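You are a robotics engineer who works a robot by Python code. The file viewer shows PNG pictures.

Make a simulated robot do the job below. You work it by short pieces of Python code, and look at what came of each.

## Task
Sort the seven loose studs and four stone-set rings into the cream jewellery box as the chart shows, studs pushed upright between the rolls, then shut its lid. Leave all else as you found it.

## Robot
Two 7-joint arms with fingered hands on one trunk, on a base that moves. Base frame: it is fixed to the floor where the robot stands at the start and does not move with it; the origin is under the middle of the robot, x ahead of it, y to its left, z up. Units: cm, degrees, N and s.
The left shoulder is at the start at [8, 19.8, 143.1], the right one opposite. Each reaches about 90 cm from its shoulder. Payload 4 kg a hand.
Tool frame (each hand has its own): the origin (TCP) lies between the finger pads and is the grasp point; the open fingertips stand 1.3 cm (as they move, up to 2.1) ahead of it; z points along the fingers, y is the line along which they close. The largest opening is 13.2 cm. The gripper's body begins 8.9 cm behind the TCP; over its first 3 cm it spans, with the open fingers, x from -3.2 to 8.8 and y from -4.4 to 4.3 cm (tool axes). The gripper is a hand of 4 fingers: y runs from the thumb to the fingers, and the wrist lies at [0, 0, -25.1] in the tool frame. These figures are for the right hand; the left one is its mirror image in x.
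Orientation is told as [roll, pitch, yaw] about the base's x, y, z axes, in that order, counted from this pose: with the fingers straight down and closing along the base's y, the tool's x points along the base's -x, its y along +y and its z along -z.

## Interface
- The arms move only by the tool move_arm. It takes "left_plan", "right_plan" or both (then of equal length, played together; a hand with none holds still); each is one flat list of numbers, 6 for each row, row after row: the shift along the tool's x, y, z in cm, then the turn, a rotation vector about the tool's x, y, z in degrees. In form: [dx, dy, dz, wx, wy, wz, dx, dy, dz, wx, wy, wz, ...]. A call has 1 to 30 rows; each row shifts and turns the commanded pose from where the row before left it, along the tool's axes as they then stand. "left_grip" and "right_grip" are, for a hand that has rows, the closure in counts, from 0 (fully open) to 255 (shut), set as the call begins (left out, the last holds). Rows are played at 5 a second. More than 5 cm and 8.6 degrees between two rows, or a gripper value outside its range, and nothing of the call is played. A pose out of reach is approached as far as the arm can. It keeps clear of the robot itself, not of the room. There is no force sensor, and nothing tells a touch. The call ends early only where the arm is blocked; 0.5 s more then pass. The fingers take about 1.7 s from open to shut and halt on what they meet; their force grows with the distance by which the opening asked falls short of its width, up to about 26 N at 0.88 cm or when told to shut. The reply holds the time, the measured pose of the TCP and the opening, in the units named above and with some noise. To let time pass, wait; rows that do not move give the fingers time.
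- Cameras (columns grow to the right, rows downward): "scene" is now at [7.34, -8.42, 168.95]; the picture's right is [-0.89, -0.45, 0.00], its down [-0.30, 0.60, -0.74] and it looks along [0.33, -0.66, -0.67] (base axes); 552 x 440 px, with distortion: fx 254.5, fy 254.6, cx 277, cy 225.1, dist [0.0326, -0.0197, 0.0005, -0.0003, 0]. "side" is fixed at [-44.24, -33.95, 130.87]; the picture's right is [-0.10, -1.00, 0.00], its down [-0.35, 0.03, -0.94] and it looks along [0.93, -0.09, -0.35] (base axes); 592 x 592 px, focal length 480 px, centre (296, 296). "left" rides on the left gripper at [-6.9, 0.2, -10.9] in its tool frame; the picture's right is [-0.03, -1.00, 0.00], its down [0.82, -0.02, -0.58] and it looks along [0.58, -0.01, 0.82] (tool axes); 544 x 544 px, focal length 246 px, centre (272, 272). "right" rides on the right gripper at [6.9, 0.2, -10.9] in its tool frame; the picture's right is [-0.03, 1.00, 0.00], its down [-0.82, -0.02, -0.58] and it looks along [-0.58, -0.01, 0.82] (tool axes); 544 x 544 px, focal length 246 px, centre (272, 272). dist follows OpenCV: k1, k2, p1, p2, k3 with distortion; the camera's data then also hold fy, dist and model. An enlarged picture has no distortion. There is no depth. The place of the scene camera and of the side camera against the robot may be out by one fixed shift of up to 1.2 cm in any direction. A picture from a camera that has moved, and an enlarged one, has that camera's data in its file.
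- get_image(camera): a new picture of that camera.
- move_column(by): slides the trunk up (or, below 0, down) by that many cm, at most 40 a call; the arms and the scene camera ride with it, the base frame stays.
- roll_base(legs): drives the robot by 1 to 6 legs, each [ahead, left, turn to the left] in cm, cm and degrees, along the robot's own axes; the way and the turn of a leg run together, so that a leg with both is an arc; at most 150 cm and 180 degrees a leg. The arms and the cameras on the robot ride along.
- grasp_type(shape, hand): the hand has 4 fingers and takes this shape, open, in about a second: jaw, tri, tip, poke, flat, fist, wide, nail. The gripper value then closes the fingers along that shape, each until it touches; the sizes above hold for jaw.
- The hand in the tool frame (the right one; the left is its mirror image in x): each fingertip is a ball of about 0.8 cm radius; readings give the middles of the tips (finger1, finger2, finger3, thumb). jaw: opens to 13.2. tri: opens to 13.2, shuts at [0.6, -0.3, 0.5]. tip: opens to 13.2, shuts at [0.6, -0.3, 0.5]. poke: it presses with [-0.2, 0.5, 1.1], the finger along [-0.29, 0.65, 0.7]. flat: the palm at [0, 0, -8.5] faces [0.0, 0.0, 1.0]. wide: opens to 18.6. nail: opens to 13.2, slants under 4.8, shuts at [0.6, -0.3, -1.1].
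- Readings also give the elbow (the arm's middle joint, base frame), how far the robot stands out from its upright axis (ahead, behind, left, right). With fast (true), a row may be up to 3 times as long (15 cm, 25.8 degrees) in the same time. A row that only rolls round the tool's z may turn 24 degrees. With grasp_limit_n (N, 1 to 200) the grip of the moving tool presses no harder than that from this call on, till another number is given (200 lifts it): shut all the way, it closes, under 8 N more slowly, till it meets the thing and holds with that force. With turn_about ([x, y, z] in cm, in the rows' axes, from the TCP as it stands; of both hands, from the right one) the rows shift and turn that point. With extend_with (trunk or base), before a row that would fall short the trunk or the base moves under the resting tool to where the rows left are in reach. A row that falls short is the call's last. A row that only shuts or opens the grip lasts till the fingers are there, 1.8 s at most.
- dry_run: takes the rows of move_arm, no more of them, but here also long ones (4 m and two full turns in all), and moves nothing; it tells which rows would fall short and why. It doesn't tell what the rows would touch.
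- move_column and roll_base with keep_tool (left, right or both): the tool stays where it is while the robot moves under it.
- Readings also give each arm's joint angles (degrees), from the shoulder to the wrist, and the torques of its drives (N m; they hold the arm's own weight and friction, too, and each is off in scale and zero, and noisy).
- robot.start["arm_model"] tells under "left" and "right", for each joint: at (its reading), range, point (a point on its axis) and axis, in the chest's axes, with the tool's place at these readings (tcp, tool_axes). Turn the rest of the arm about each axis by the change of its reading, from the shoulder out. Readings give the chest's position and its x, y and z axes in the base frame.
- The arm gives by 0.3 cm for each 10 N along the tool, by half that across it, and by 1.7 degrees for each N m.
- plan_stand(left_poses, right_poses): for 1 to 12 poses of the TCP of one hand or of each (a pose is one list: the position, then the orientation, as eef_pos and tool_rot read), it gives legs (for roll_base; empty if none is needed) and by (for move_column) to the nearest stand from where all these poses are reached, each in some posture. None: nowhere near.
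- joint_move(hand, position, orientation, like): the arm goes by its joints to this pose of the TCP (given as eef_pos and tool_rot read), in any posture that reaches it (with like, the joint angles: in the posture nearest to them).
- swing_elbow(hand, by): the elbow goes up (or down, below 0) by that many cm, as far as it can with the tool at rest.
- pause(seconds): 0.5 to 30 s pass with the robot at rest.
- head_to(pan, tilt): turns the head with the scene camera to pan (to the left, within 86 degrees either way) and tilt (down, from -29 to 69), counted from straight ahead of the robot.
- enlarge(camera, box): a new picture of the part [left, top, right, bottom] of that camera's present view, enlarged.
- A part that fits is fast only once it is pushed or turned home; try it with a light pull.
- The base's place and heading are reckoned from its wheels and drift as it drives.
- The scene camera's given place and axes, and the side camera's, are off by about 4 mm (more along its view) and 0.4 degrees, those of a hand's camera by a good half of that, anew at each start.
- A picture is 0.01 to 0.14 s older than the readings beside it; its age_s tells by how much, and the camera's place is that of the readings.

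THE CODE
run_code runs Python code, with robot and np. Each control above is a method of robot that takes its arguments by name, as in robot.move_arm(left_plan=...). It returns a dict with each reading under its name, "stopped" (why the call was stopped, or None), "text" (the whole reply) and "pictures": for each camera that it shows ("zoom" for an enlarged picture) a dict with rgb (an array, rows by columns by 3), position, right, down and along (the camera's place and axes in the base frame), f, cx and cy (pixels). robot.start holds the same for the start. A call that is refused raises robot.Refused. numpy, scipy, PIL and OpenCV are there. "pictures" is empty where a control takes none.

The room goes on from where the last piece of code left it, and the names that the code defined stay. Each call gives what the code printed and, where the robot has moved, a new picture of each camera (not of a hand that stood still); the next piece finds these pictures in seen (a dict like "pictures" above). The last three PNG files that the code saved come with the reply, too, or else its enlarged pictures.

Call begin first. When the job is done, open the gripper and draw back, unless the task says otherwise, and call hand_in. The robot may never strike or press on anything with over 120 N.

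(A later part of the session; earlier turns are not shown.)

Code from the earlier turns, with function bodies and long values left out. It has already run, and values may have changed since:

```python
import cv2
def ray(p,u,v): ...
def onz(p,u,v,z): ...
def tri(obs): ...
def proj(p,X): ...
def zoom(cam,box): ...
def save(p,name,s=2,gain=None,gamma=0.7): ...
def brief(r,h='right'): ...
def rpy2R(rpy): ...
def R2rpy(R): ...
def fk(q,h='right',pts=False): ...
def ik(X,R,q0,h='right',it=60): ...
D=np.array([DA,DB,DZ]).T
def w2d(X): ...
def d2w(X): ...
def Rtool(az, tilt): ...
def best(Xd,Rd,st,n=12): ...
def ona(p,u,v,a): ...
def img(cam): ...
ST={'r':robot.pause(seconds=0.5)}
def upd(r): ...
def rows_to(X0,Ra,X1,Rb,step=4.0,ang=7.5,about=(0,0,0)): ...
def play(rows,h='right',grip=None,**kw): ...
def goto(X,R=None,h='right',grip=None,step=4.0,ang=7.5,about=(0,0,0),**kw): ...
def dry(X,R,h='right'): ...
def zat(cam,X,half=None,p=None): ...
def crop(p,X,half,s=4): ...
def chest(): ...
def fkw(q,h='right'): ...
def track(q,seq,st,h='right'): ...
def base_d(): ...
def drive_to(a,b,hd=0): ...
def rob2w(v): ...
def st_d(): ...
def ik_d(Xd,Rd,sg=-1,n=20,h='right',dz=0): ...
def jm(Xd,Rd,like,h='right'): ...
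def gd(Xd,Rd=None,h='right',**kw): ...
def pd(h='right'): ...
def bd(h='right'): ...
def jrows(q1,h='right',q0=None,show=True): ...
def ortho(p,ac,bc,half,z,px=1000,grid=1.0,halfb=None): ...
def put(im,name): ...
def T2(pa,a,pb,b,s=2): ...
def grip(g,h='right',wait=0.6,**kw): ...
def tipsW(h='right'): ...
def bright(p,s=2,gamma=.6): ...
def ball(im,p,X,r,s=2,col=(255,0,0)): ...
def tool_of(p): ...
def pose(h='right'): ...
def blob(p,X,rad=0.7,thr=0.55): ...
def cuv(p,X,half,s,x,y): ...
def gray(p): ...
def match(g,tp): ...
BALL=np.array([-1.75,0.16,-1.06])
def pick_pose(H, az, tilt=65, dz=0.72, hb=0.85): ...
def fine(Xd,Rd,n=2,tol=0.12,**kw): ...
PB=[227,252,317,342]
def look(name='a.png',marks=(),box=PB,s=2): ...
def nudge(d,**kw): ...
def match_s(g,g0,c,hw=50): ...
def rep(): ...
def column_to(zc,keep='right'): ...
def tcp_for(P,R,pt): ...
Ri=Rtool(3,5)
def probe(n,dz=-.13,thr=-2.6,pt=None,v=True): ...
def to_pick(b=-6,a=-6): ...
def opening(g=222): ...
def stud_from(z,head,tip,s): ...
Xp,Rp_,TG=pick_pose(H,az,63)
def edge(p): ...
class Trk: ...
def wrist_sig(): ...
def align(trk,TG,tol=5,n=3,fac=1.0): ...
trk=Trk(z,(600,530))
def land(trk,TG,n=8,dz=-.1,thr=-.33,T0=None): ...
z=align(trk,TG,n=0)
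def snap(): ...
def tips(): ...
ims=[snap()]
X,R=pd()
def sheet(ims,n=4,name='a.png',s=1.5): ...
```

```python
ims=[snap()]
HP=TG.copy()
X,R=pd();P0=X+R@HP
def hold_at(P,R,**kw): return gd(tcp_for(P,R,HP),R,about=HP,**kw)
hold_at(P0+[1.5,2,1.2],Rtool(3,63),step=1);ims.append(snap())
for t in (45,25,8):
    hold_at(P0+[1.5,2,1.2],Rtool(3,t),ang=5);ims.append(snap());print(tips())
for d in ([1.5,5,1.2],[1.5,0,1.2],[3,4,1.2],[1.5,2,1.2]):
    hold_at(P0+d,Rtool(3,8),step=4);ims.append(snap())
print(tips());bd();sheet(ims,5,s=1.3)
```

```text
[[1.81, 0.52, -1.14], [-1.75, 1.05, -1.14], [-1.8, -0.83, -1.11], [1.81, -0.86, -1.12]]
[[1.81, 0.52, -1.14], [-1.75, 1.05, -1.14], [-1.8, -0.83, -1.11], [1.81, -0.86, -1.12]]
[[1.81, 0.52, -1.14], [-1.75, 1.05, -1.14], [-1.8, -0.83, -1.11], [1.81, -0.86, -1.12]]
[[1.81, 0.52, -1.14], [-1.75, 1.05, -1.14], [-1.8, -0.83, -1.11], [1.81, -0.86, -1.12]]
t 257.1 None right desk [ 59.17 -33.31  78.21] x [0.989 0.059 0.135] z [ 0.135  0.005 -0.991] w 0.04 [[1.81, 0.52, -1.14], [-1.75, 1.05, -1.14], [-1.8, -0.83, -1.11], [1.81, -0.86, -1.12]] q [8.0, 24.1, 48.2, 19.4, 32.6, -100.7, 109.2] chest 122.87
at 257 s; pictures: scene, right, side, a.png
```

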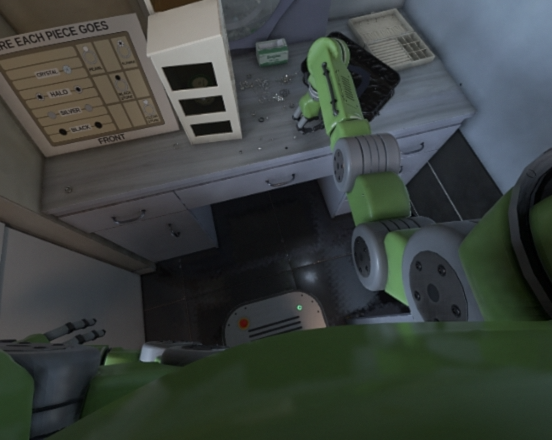

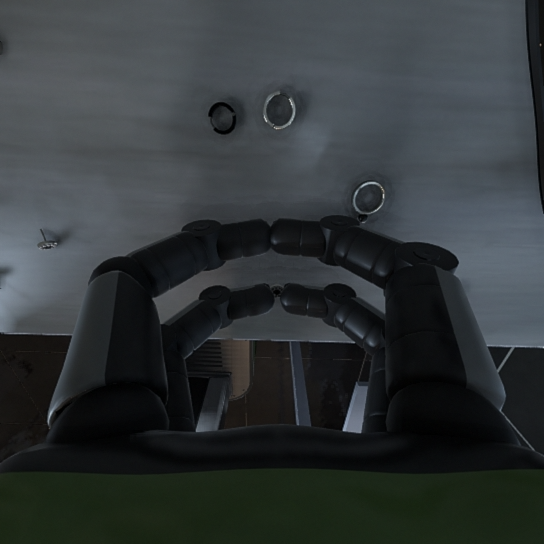

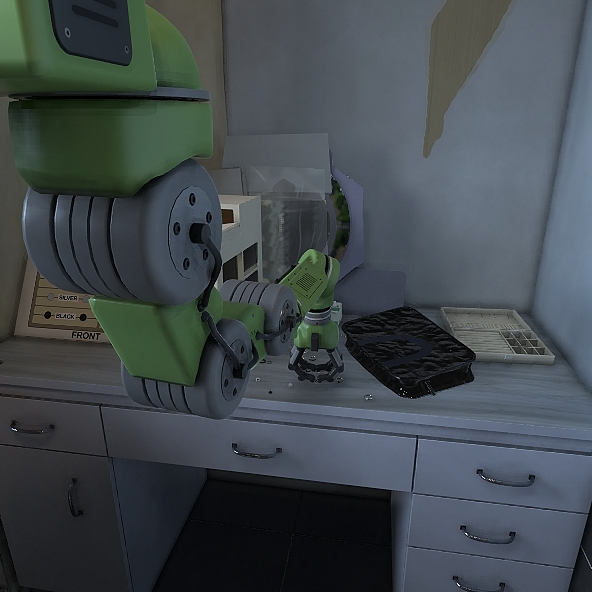

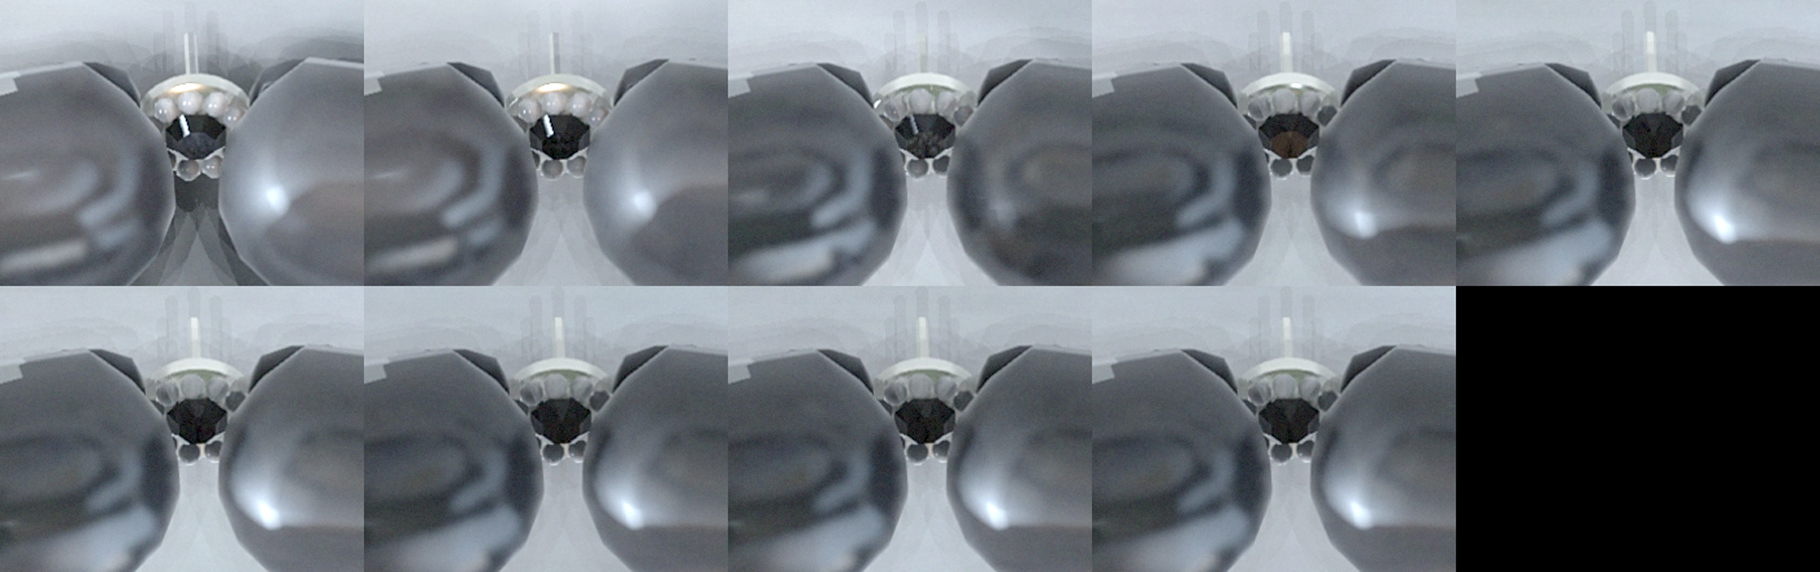

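```python
def drive_keep(a,b):
    (a0,b0),h0=base_d();c,s=np.cos(np.radians(h0)),np.sin(np.radians(h0));da,db=a-a0,b-b0
    r=upd(robot.roll_base(legs=[[float(c*da+s*db),float(-s*da+c*db),0.]],keep_tool='right'));print('base',np.round(base_d()[0],2),round(base_d()[1],2),r['stopped'])
def held():
    t=tips();return t[1][1]-t[2][1]>1.68
def to_box():
    ims=[snap()]
    X,R=pd();P=X+R@HP
    hold_at((58,-32,max(P[2],78.5)),Rtool(3,20),step=2,ang=5);ims.append(snap())
    column_to(135);ims.append(snap());drive_keep(4,-9);ims.append(snap())
    if not held(): print('LOST');sheet(ims,5,s=1.2);return False
    hold_at((57,-33,85),Rtool(3,20),step=1.5);ims.append(snap())
    drive_to(24,-15);ims.append(snap());drive_to(34,-22);ims.append(snap())
    if not held(): print('LOST');sheet(ims,5,s=1.2);return False
    hold_at((84,-72,85),Rtool(3,12),step=2.5);ims.append(snap());bd();sheet(ims,4,s=1.2);return held()
print(to_box())
```

```text
base [ 4.21 -8.86] -1.0 None
base [ 24.04 -14.94] 0.0 None
base [ 33.85 -21.84] 0.1 None
t 276.4 None right desk [ 85.98 -71.78  84.93] x [0.977 0.05  0.208] z [ 0.207  0.012 -0.978] w 0.04 [[1.81, 0.52, -1.14], [-1.75, 1.05, -1.14], [-1.8, -0.83, -1.11], [1.81, -0.86, -1.12]] q [38.6, 8.5, 56.8, 22.2, 36.4, -93.8, 75.6] chest 134.99
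True
at 276 s; pictures: scene, right, left, side, a.png
```

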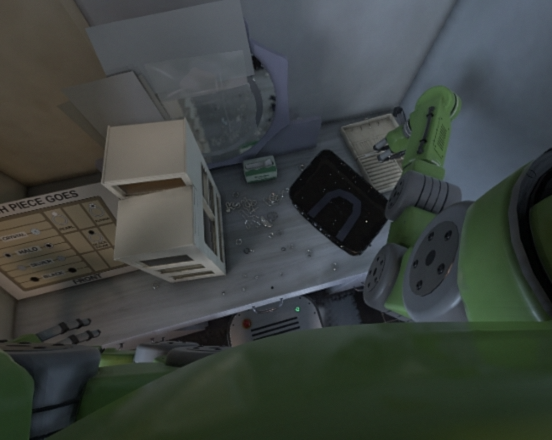

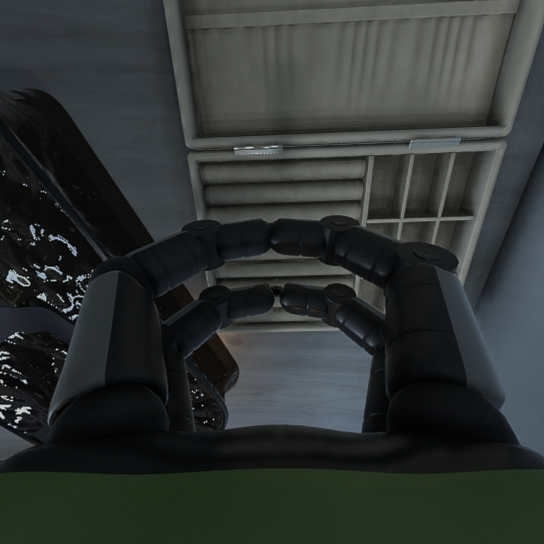

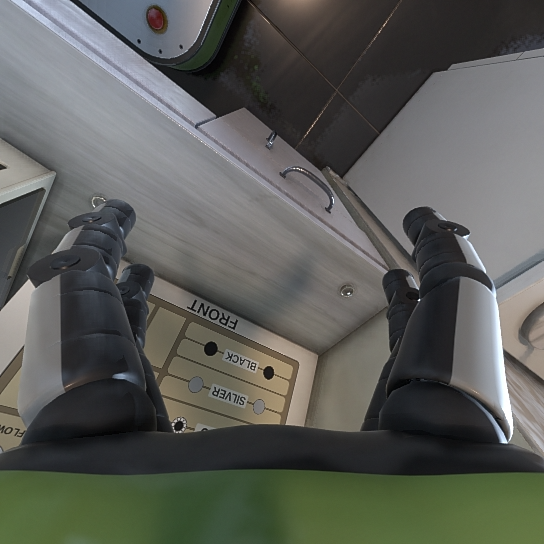

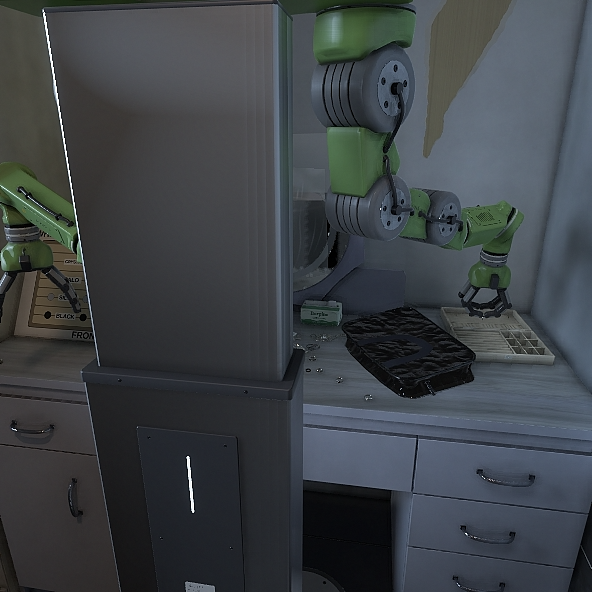

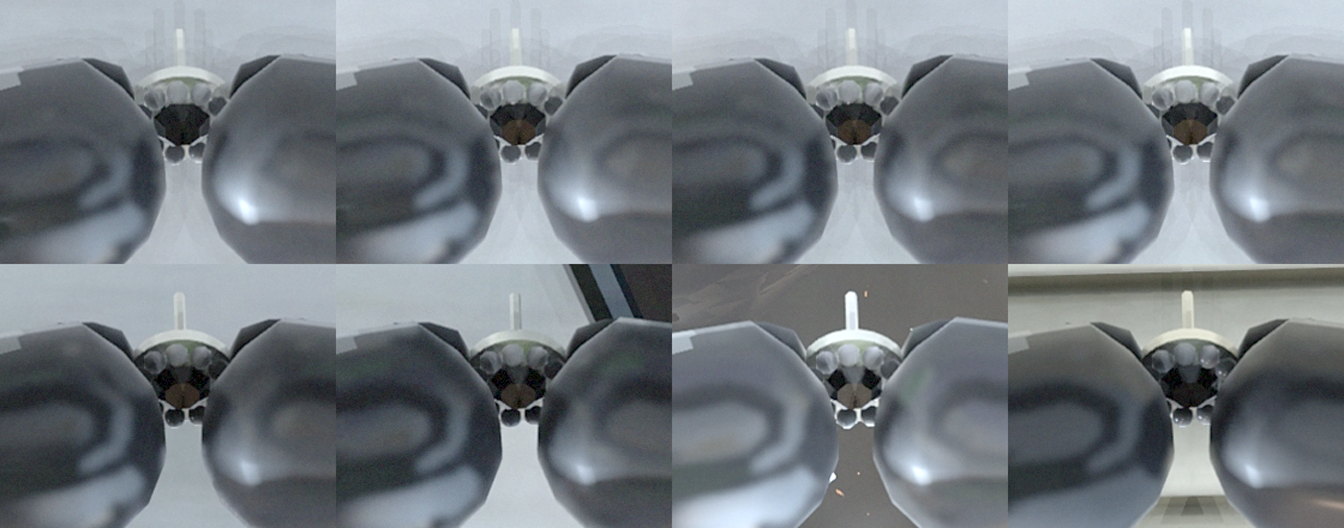

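```python
import matplotlib; matplotlib.use('Agg'); import matplotlib.pyplot as plt
YAW=3.1
def sample(p,Pd):
    W=Pd@D.T-p['position'];zz=W@p['along'];u=p['cx']+p['f']*(W@p['right'])/zz-.5;v=p['cy']+p['f']*(W@p['down'])/zz-.5
    return cv2.remap(p['rgb'].astype(np.float32).mean(2),u.astype(np.float32),v.astype(np.float32),cv2.INTER_LINEAR,borderValue=np.nan)
def profile(p,a0,b0,half,z,w=1.0,yaw=None):
    y=np.radians(YAW if yaw is None else yaw);U=np.array([np.cos(y),np.sin(y),0]);Wv=np.array([np.sin(y),-np.cos(y),0])
    s=np.arange(-half,half,.01);t=np.linspace(-w,w,41)
    G=sample(p,np.array([a0,b0,z])+s[:,None,None]*U+t[None,:,None]*Wv);return a0+s*U[0],np.nanmean(G,1)
Ri=Rtool(3,4)
hold_at((79,-74.5,81.5),Ri,step=1.5);bd()
zt_=zoom('right',[172,20,372,220]);save(zt_,'a.png',1.6);print('cam',w2d(zt_['position']))
plt.figure(figsize=(12,4))
for b in (-71,-73,-75.5):
    a,g=profile(zt_,86,b,4.5,77.6);plt.plot(a,g,label=str(b))
plt.legend();plt.grid(which='both');plt.xticks(np.arange(81.5,90.6,.5));plt.tight_layout();plt.savefig('b.png');plt.close()
Hm=cv2.getPerspectiveTransform(np.float32([(243,168),(601,253),(527,668),(189,569)]),np.float32([(0,0),(1,0),(1,9),(0,9)]))
print(cv2.perspectiveTransform(np.float32([[(501,327),(296,370),(484,421),(283,459),(469,513),(270,547),(453,601)]]),Hm).round(2))
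```

```text
Traceback (most recent call last):
  File "code65", line 1, in <module>
    import matplotlib; matplotlib.use('Agg'); import matplotlib.pyplot as plt
    ^^^^^^^^^^^^^^^^^
ModuleNotFoundError: No module named 'matplotlib'
at 276 s; pictures: none, as the robot has not moved
```

```python
YAW=3.1
def sample(p,Pd):
    W=Pd@D.T-p['position'];zz=W@p['along'];u=p['cx']+p['f']*(W@p['right'])/zz-.5;v=p['cy']+p['f']*(W@p['down'])/zz-.5
    return cv2.remap(p['rgb'].astype(np.float32).mean(2),u.astype(np.float32),v.astype(np.float32),cv2.INTER_LINEAR)
def profile(p,a0,b0,half,z,w=1.0,yaw=None):
    y=np.radians(YAW if yaw is None else yaw);U=np.array([np.cos(y),np.sin(y),0]);Wv=np.array([np.sin(y),-np.cos(y),0])
    s=np.arange(-half,half,.01);t=np.linspace(-w,w,41)
    G=sample(p,np.array([a0,b0,z])+s[:,None,None]*U+t[None,:,None]*Wv);return a0+s*U[0],G.mean(1)
def plot(curves,name,W=1400,H=400):
    im=np.full((H,W,3),255,np.uint8);x0=min(c[0].min() for c in curves);x1=max(c[0].max() for c in curves);y1=max(c[1].max() for c in curves)*1.05
    for x in np.arange(np.ceil(x0*2)/2,x1,.5):
        X=int((x-x0)/(x1-x0)*W);cv2.line(im,(X,0),(X,H),(210,210,210),1);cv2.putText(im,'%g'%x,(X-14,H-5),0,.45,(0,0,0),1)
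    for c,col in zip(curves,[(255,0,0),(0,150,0),(0,0,255),(0,0,0),(200,0,200)]):
        cv2.polylines(im,[np.c_[(c[0]-x0)/(x1-x0)*W,H-c[1]/y1*H].astype(np.int32)],False,col,1,cv2.LINE_AA)
    put(im,name)
Ri=Rtool(3,4)
hold_at((79,-74.5,81.5),Ri,step=1.5);bd()
zt_=zoom('right',[172,20,372,220]);save(zt_,'a.png',1.6);print('cam',w2d(zt_['position']))
plot([profile(zt_,86,b,4.5,77.6) for b in (-71,-73,-75.5)],'b.png')
Hm=cv2.getPerspectiveTransform(np.float32([(243,168),(601,253),(527,668),(189,569)]),np.float32([(0,0),(1,0),(1,9),(0,9)]))
print(cv2.perspectiveTransform(np.float32([[(501,327),(296,370),(484,421),(283,459),(469,513),(270,547),(453,601)]]),Hm).round(2))
```

```text
t 278.4 None right desk [ 80.82 -74.36  81.26] x [0.996 0.049 0.068] z [ 0.068  0.002 -0.998] w 0.04 [[1.81, 0.52, -1.14], [-1.75, 1.05, -1.14], [-1.8, -0.83, -1.11], [1.81, -0.86, -1.12]] q [41.8, 11.2, 52.0, 19.2, 31.6, -95.2, 73.5] chest 134.99
cam [ 86.95860546 -74.24323361  92.61      ]
[[[0.77 1.98]
  [0.23 3.97]
  [0.77 4.  ]
  [0.23 5.96]
  [0.77 6.03]
  [0.23 7.98]
  [0.77 8.01]]]
at 278 s; pictures: scene, right, side, a.png, b.png
```

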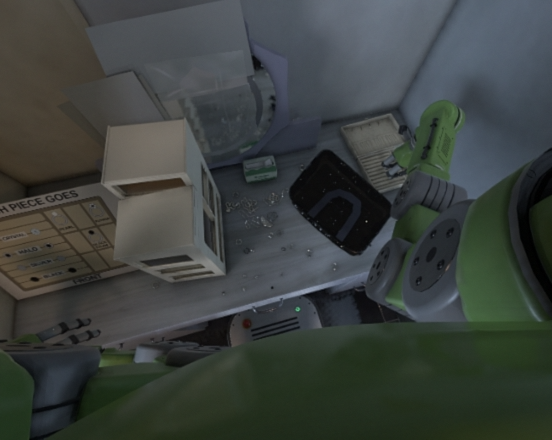

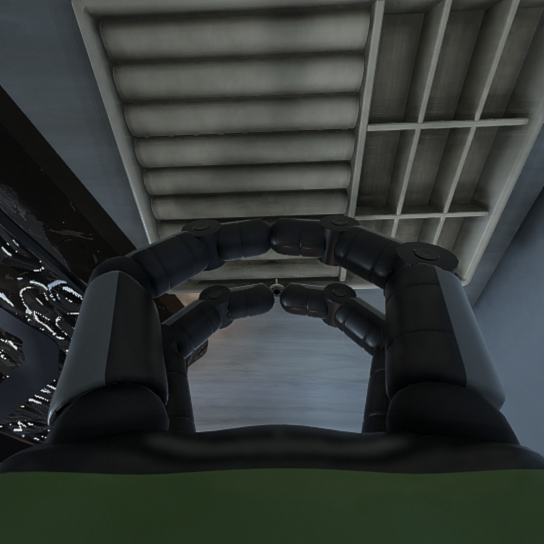

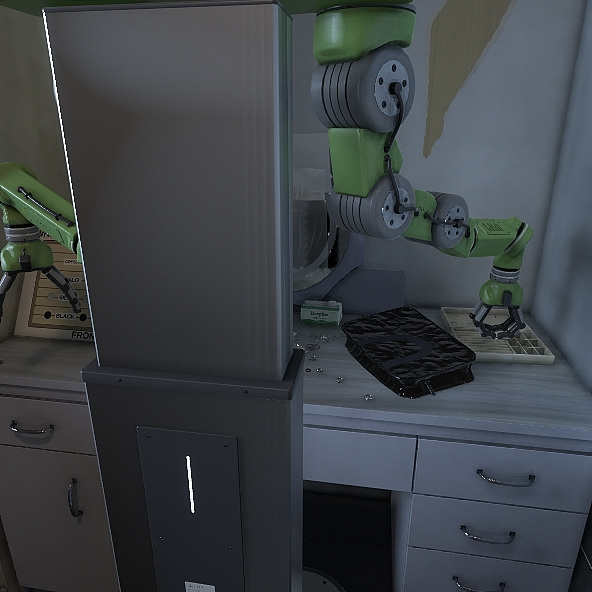

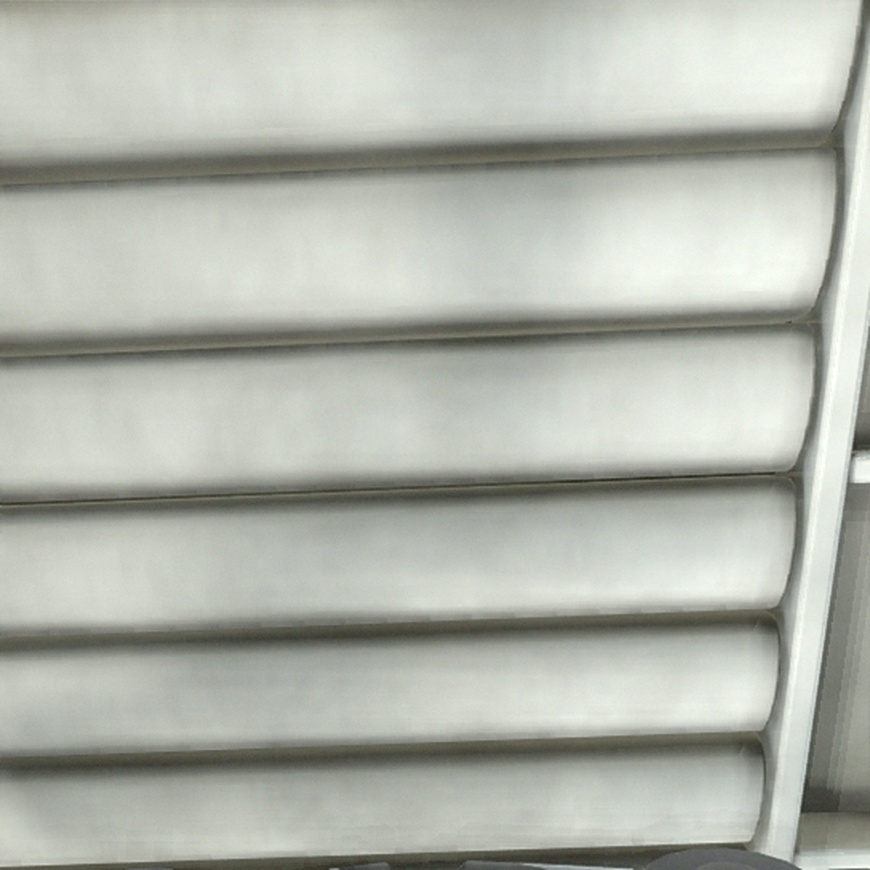

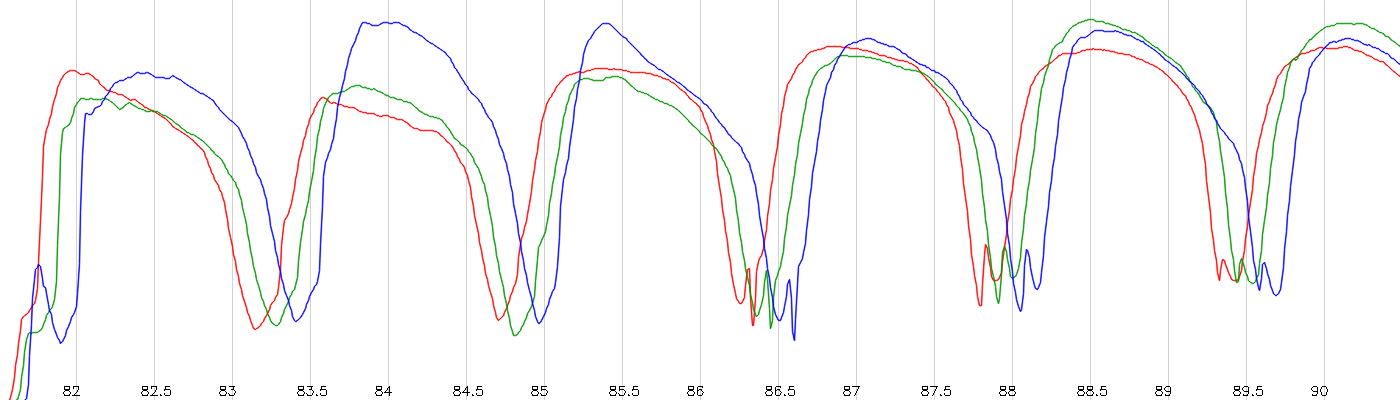

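```python
print(w2d(onz(zt_,778/1.6,610/1.6,77.6)))
def tool_pt(z,u,v,zt):
    X,R=tool_of(z);o,d=ray(z,u,v);o=R.T@(o-X);d=R.T@d;return o+d*(zt-o[2])/d[2]
z=zoom('right',PB);TIP=tool_pt(z,300,163,0.68);print(TIP,tool_pt(z,302,232,-.3))
YAW=3.3
def slot_xy(k,b,a3=86.43,bref=-73): return np.array([a3+(3-k)*1.527-(b-bref)*np.tan(np.radians(YAW)),b])
Ri=Rtool(3.3,3)
S4=slot_xy(4,-75.8);print(S4)
hold_at((*S4,81),Ri,step=2)
fine(tcp_for((*S4,78.5),Ri,TIP),Ri,step=.7);bd()
def ins_view(S,name='a.png',s=2):
    z=zoom('right',PB);im=bright(z,s);X,R=tool_of(z)
    for zz,col in ((78.0,(255,0,0)),(77.6,(0,0,255))):
        p=[proj(z,d2w((*slot_xy_cur(S,db),zz)))*s for db in (-2.2,-.3,.3,2.2)]
        for i in (0,2): cv2.line(im,tuple(p[i].round().astype(int)),tuple(p[i+1].round().astype(int)),col,1,cv2.LINE_AA)
    if name: put(im,name)
    print('tip',w2d(X+R@TIP).round(2));return z,im
def slot_xy_cur(S,db): return np.array([S[0]-db*np.tan(np.radians(YAW)),S[1]+db])
z,_=ins_view(S4)
Xc,Rc=pose();zs=zat('side',Xc);save(crop(zs,Xc,130,4),'b.png',1)
```

```text
[ 85.25656688 -78.66810336  77.6       ]
[-1.77846266  0.23946762  0.68      ] [-1.83770175  0.24267501 -0.3       ]
[ 85.06444698 -75.8       ]
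t 281.3 None right desk [ 86.77 -75.51  79.34] x [0.997 0.06  0.053] z [ 0.053  0.003 -0.999] w 0.04 [[1.81, 0.52, -1.14], [-1.75, 1.05, -1.14], [-1.8, -0.83, -1.11], [1.81, -0.86, -1.12]] q [38.3, 37.6, 24.8, 12.1, 27.0, -85.6, 72.5] chest 133.97
tip [ 85.05 -75.86  78.56]
at 281 s; pictures: scene, right, side, a.png, b.png
```

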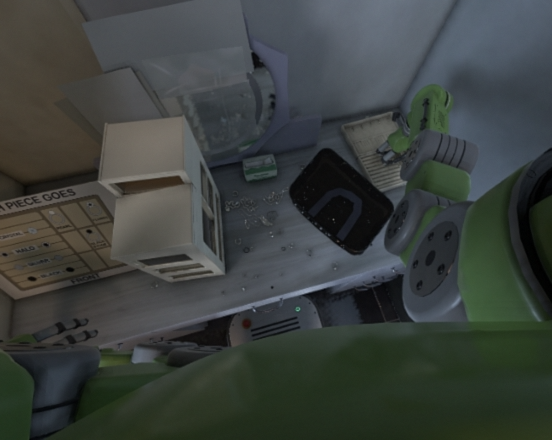

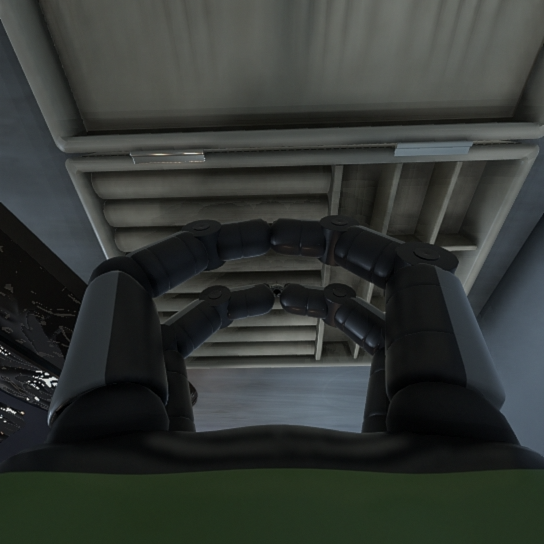

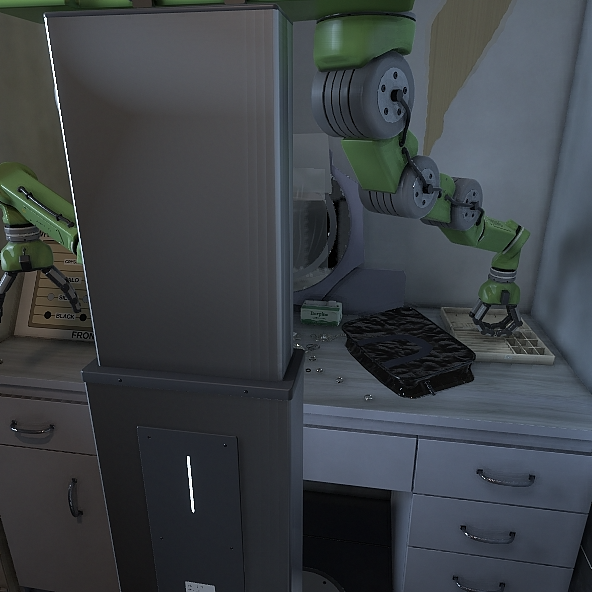

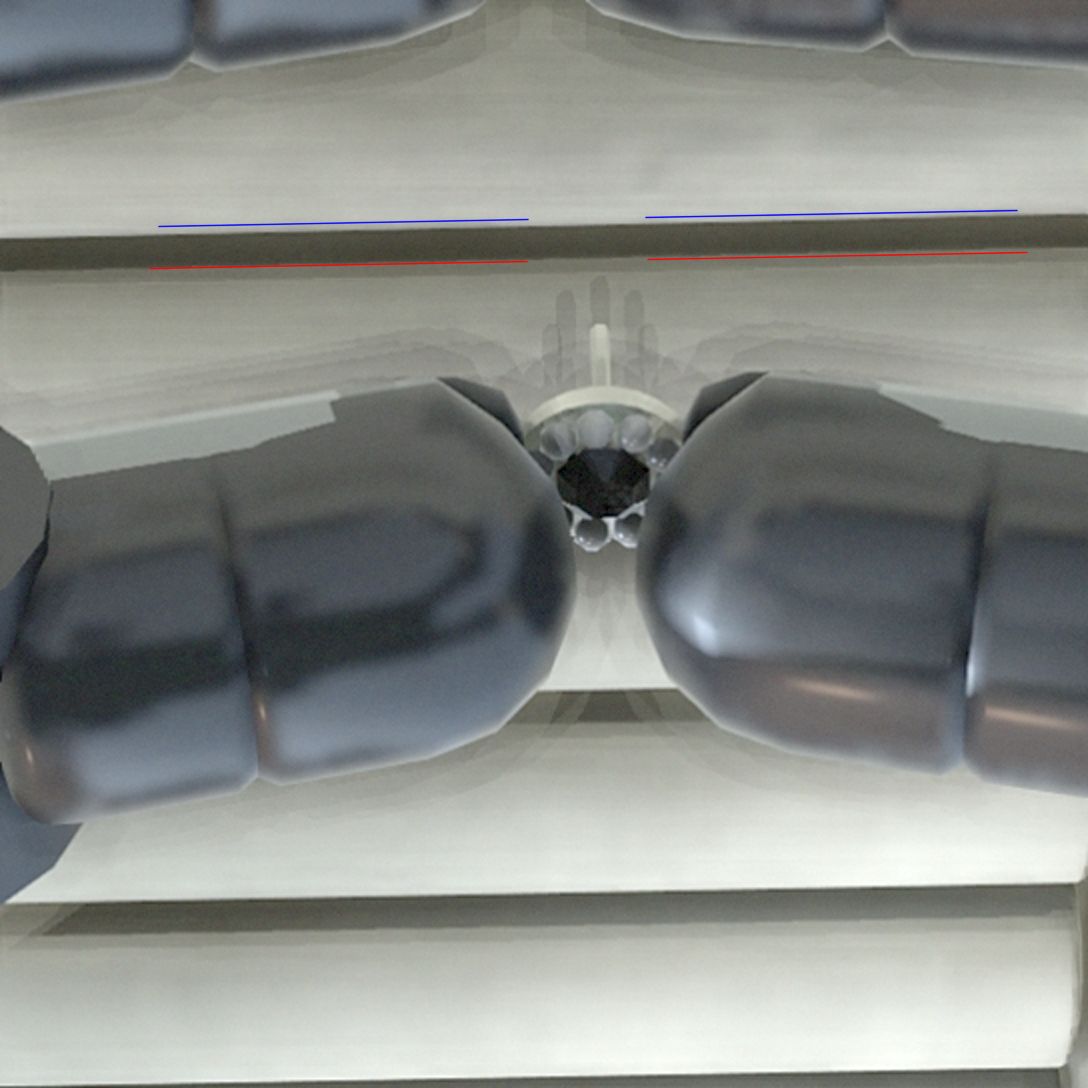

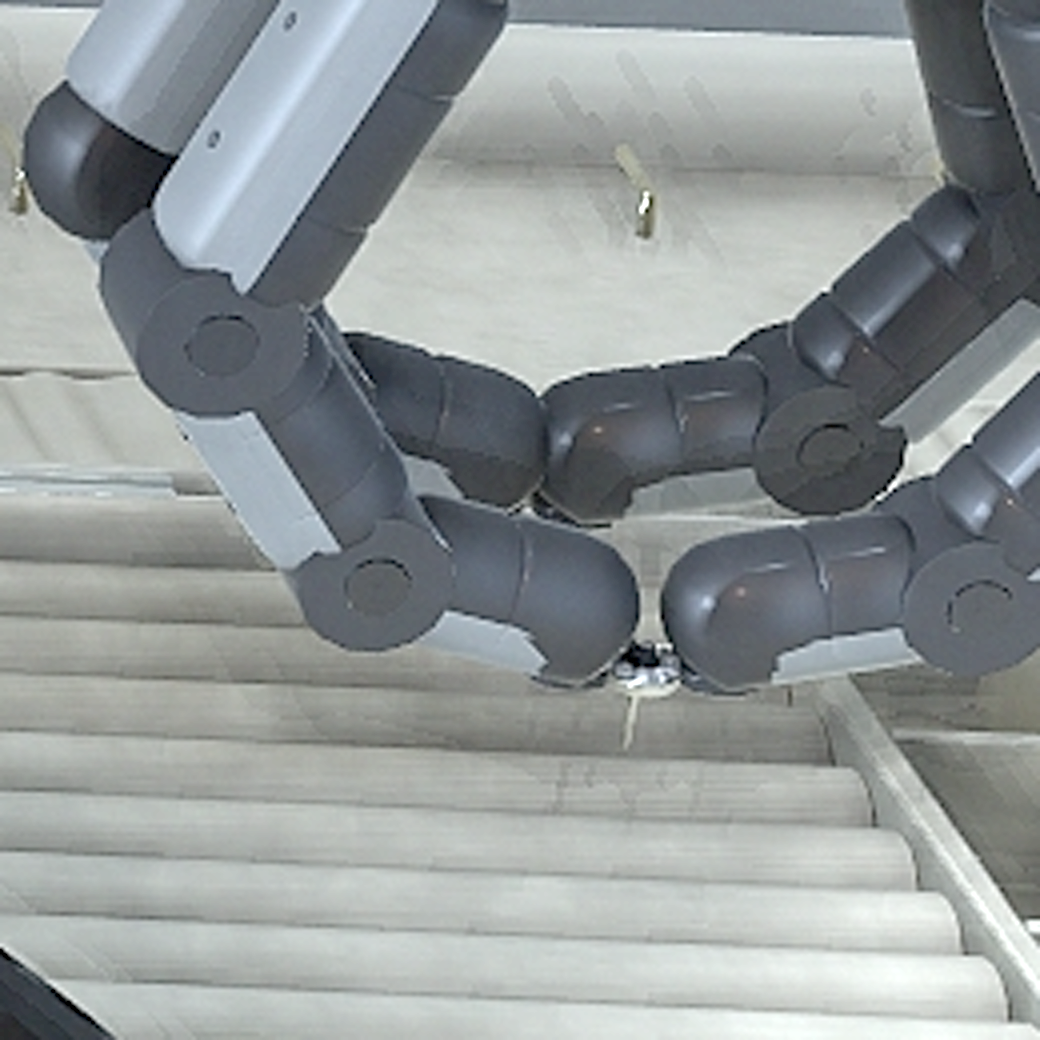

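```python
nudge((0,0,1.5));column_to(128)
fine(tcp_for((*S4,78.4),Ri,TIP),Ri,step=.7);bd()
def sil(z,S,zs=77.65):
    # sharp edge of the slot next to the post -> slot position (desk a at b=S[1]) as this picture has it
    out=[]
    for db in (-1.0,1.0):
        c=slot_xy_cur(S,db);a,g=profile(z,c[0],c[1],.5,zs,w=.4);d=np.gradient(cv2.GaussianBlur(g[:,None],(0,0),1.5)[:,0])
        sg=np.sign(w2d(z['position'])[0]-S[0]);out.append(a[np.argmax(sg*d)]-c[0])
    return np.mean(out),out
def snap2(z): return bright(z,1)[90:330,150:450]
def step_in(S,n,dz=-.12,thr=-4.5,corr=True,T0=None):
    ims=[];Ts=[wrist_sig()]
    for i in range(n):
        z=zoom('right',PB);X,R=tool_of(z);t=w2d(X+R@TIP);off,o=sil(z,S);ea=slot_xy_cur(S,t[1]-S[1])[0]+off-t[0]
        r=nudge((np.clip(ea*.7,-.15,.15) if corr and t[2]>77.9 else 0,0,dz))
        z=zoom('right',PB);X,R=tool_of(z);t=w2d(X+R@TIP);off,o=sil(z,S);ea=slot_xy_cur(S,t[1]-S[1])[0]+off-t[0]
        d=wrist_sig()-(np.median(Ts[:4],axis=0) if T0 is None else T0);Ts.append(wrist_sig());ims.append(snap2(z))
        print(i,'tip',t.round(2),'err',round(ea,2),np.round(o,2),'dT',d.round(2),round(d[:3].sum(),1))
        if d[:3].sum()<thr:break
    sheet(ims,4,s=1.4);return np.median(Ts[:4],axis=0) if T0 is None else T0
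T0=step_in(S4,7)
```

```text
t 287.4 None right desk [ 86.86 -75.53  79.19] x [0.997 0.061 0.051] z [ 0.051  0.004 -0.999] w 0.04 [[1.81, 0.52, -1.14], [-1.75, 1.05, -1.14], [-1.8, -0.83, -1.11], [1.81, -0.86, -1.12]] q [38.3, 29.9, 38.6, 16.3, 32.5, -99.1, 78.5] chest 128.2
0 tip [ 85.31 -75.71  78.37] err -0.04 [0.22 0.21] dT [ 0.52 -0.39 -0.22 -0.03  0.06] -0.1
1 tip [ 85.11 -75.86  78.2 ] err -0.01 [0.04 0.03] dT [ 0.19 -0.04 -0.28 -0.04 -0.01] -0.1
2 tip [ 85.11 -75.84  78.06] err -0.03 [0.01 0.01] dT [-0.03 -0.14 -0.07  0.03 -0.02] -0.2
3 tip [ 85.19 -75.87  78.04] err -0.1 [0.03 0.02] dT [ 0.16 -0.03 -0.36 -0.05  0.02] -0.2
4 tip [ 85.09 -75.74  77.92] err -0.03 [0.01 0.  ] dT [-0.11  0.63  0.09 -0.01  0.02] 0.6
5 tip [ 85.07 -75.84  77.7 ] err 0.01 [0.01 0.01] dT [-0.23 -0.18 -0.05 -0.04 -0.03] -0.5
6 tip [ 85.02 -75.77  77.53] err 0.06 [0.02 0.01] dT [-0.04 -0.2   0.11 -0.03 -0.02] -0.1
at 291 s; pictures: scene, right, left, side, a.png
```

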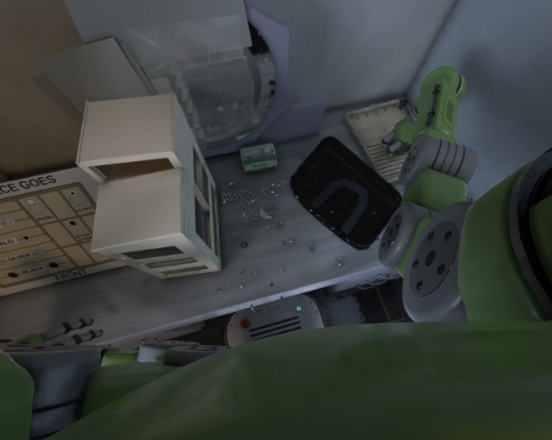

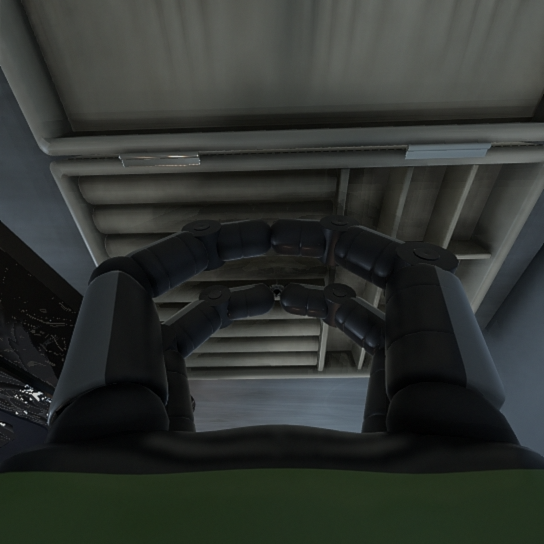

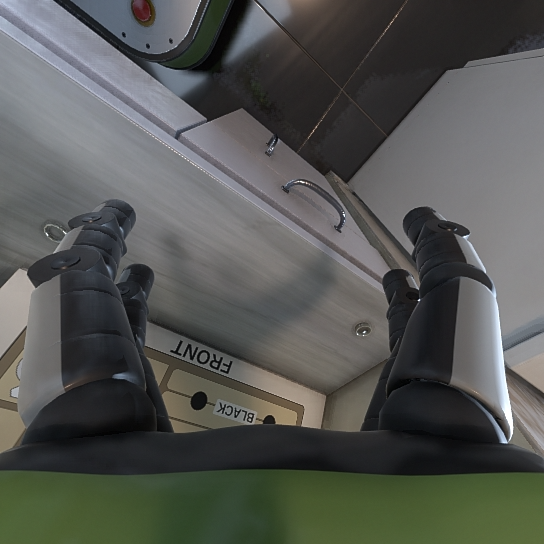

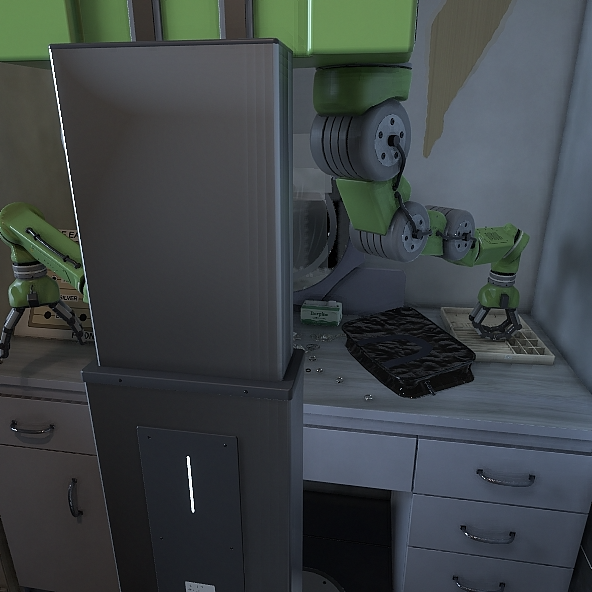

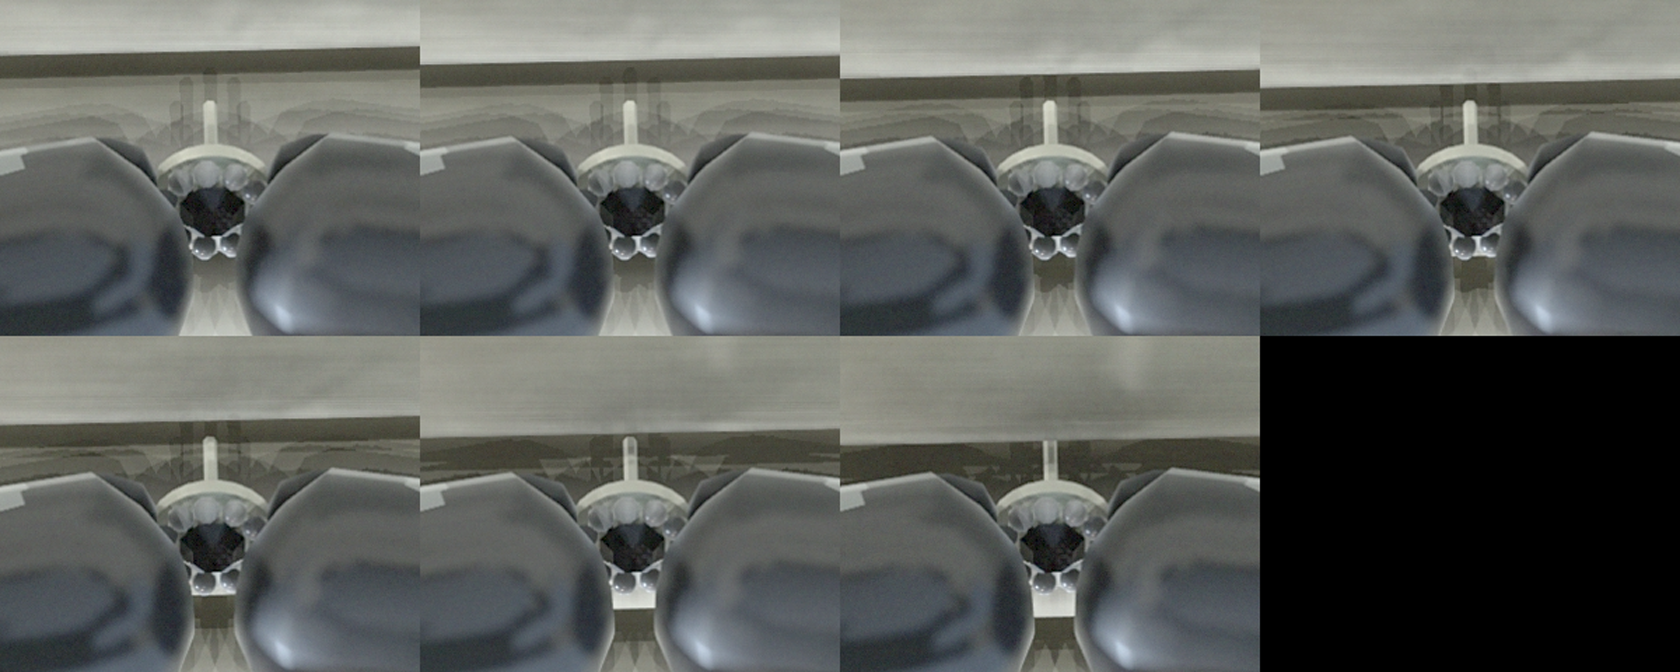

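```python
T0=step_in(S4,6,dz=-.11,T0=T0,thr=-5)
print(tips())
```

```text
0 tip [ 84.98 -75.77  77.39] err 0.15 [0.07 0.06] dT [-0.06  0.22  0.08 -0.05  0.01] 0.2
1 tip [ 84.95 -75.83  77.28] err 0.14 [0.03 0.02] dT [-0.02  0.01 -0.14 -0.04 -0.04] -0.2
2 tip [ 84.97 -75.84  77.23] err 0.09 [ 0.   -0.01] dT [-0.09 -0.07 -0.12 -0.06 -0.  ] -0.3
3 tip [ 84.95 -75.82  77.16] err 0.03 [-0.08 -0.09] dT [-0.89 -0.54 -0.13 -0.2  -0.07] -1.6
4 tip [ 85.08 -75.62  77.04] err 0.33 [0.32 0.38] dT [-0.42 -1.48 -0.46 -0.06  0.01] -2.4
5 tip [ 84.91 -75.7   76.91] err 0.29 [0.02 0.27] dT [-1.22 -2.1  -0.62 -0.08 -0.26] -4.0
[[1.81, 0.52, -1.14], [-1.75, 1.05, -1.14], [-1.8, -0.83, -1.11], [1.81, -0.86, -1.12]]
at 294 s; pictures: scene, right, side, a.png
```

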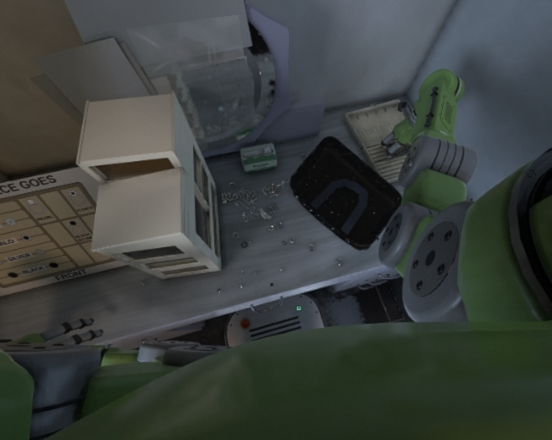

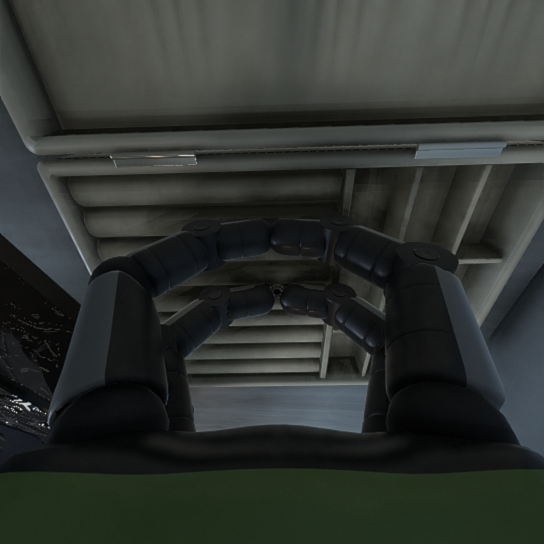

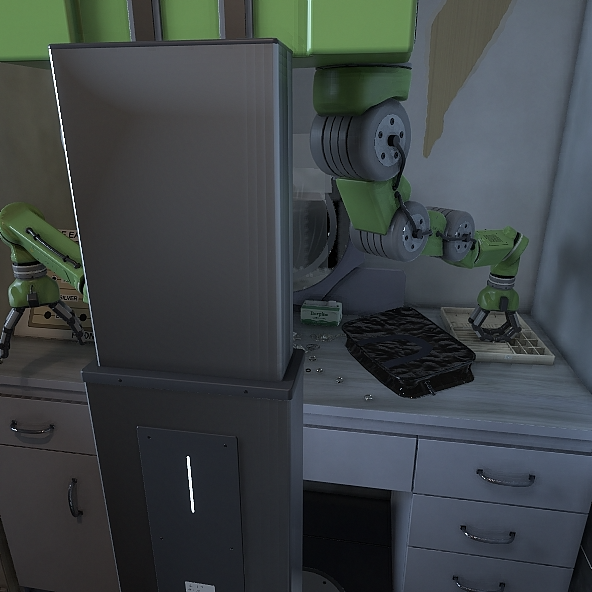

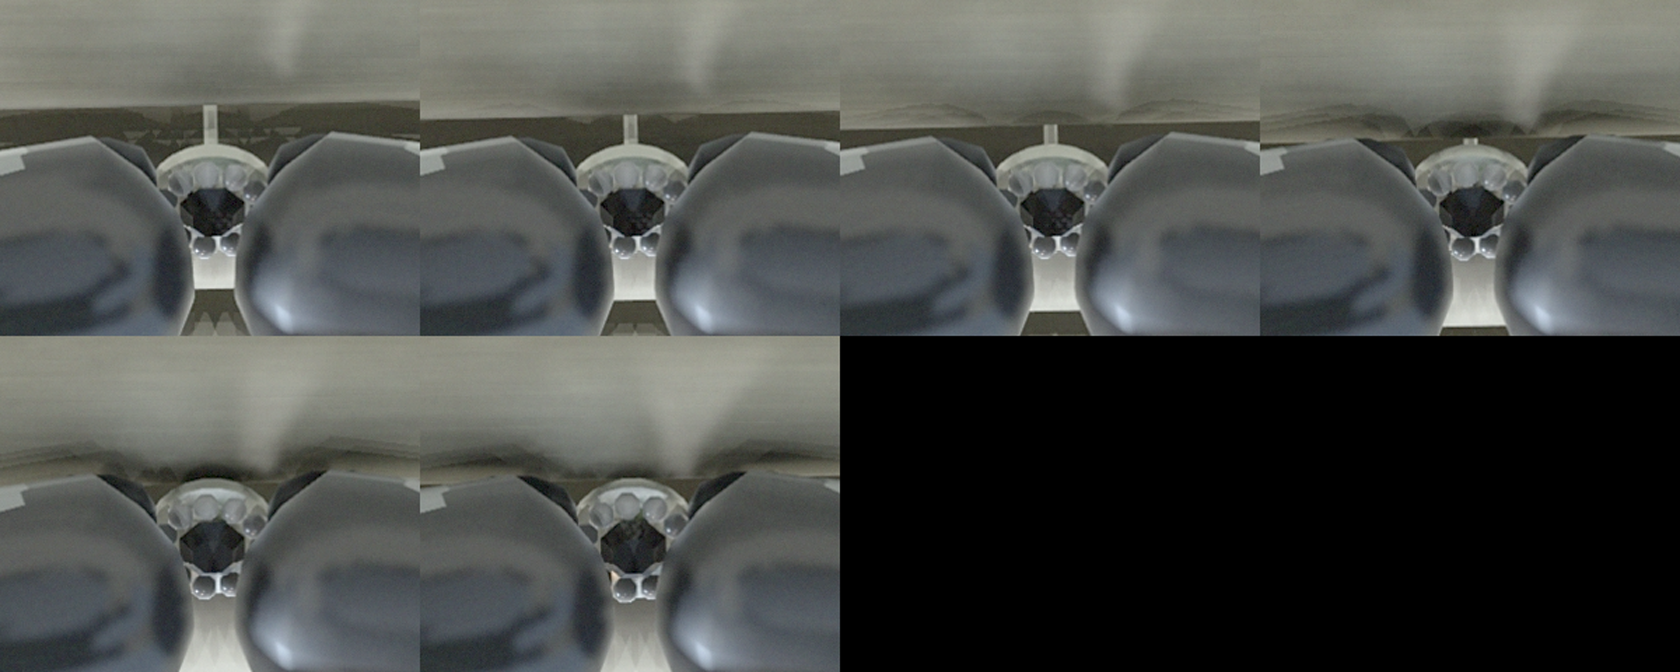

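```python
nudge((0,0,.12));ims=[snap2(zoom('right',PB))]
r=grip(238);print(tips(),wrist_sig()-T0);ims.append(snap2(zoom('right',PB)))
X,R=pd();gd(X+[0,0,.6],R,step=.3);ims.append(snap2(zoom('right',PB)))
gd(X+[0,0,2.5],R,step=.8);ims.append(snap2(zoom('right',PB)));sheet(ims,4,s=1.4)
gd(X+[-6,0,3],R,step=2)
Sw=d2w((*S4,78.1));z1=zat('right',Sw);z2=zat('side',Sw);z3=zat('scene',Sw)
save(np.hstack([crop(z1,Sw,130,2),crop(z2,Sw,65,4),crop(z3,Sw,65,4)]),'b.png',1)
```

```text
[[1.78, 1.15, -1.1], [-1.81, 1.3, -1.09], [-1.81, -1.24, -1.04], [1.8, -1.15, -1.05]] [-1.075 -1.19  -0.275 -0.165 -0.14 ]
at 299 s; pictures: scene, right, side, a.png, b.png
```

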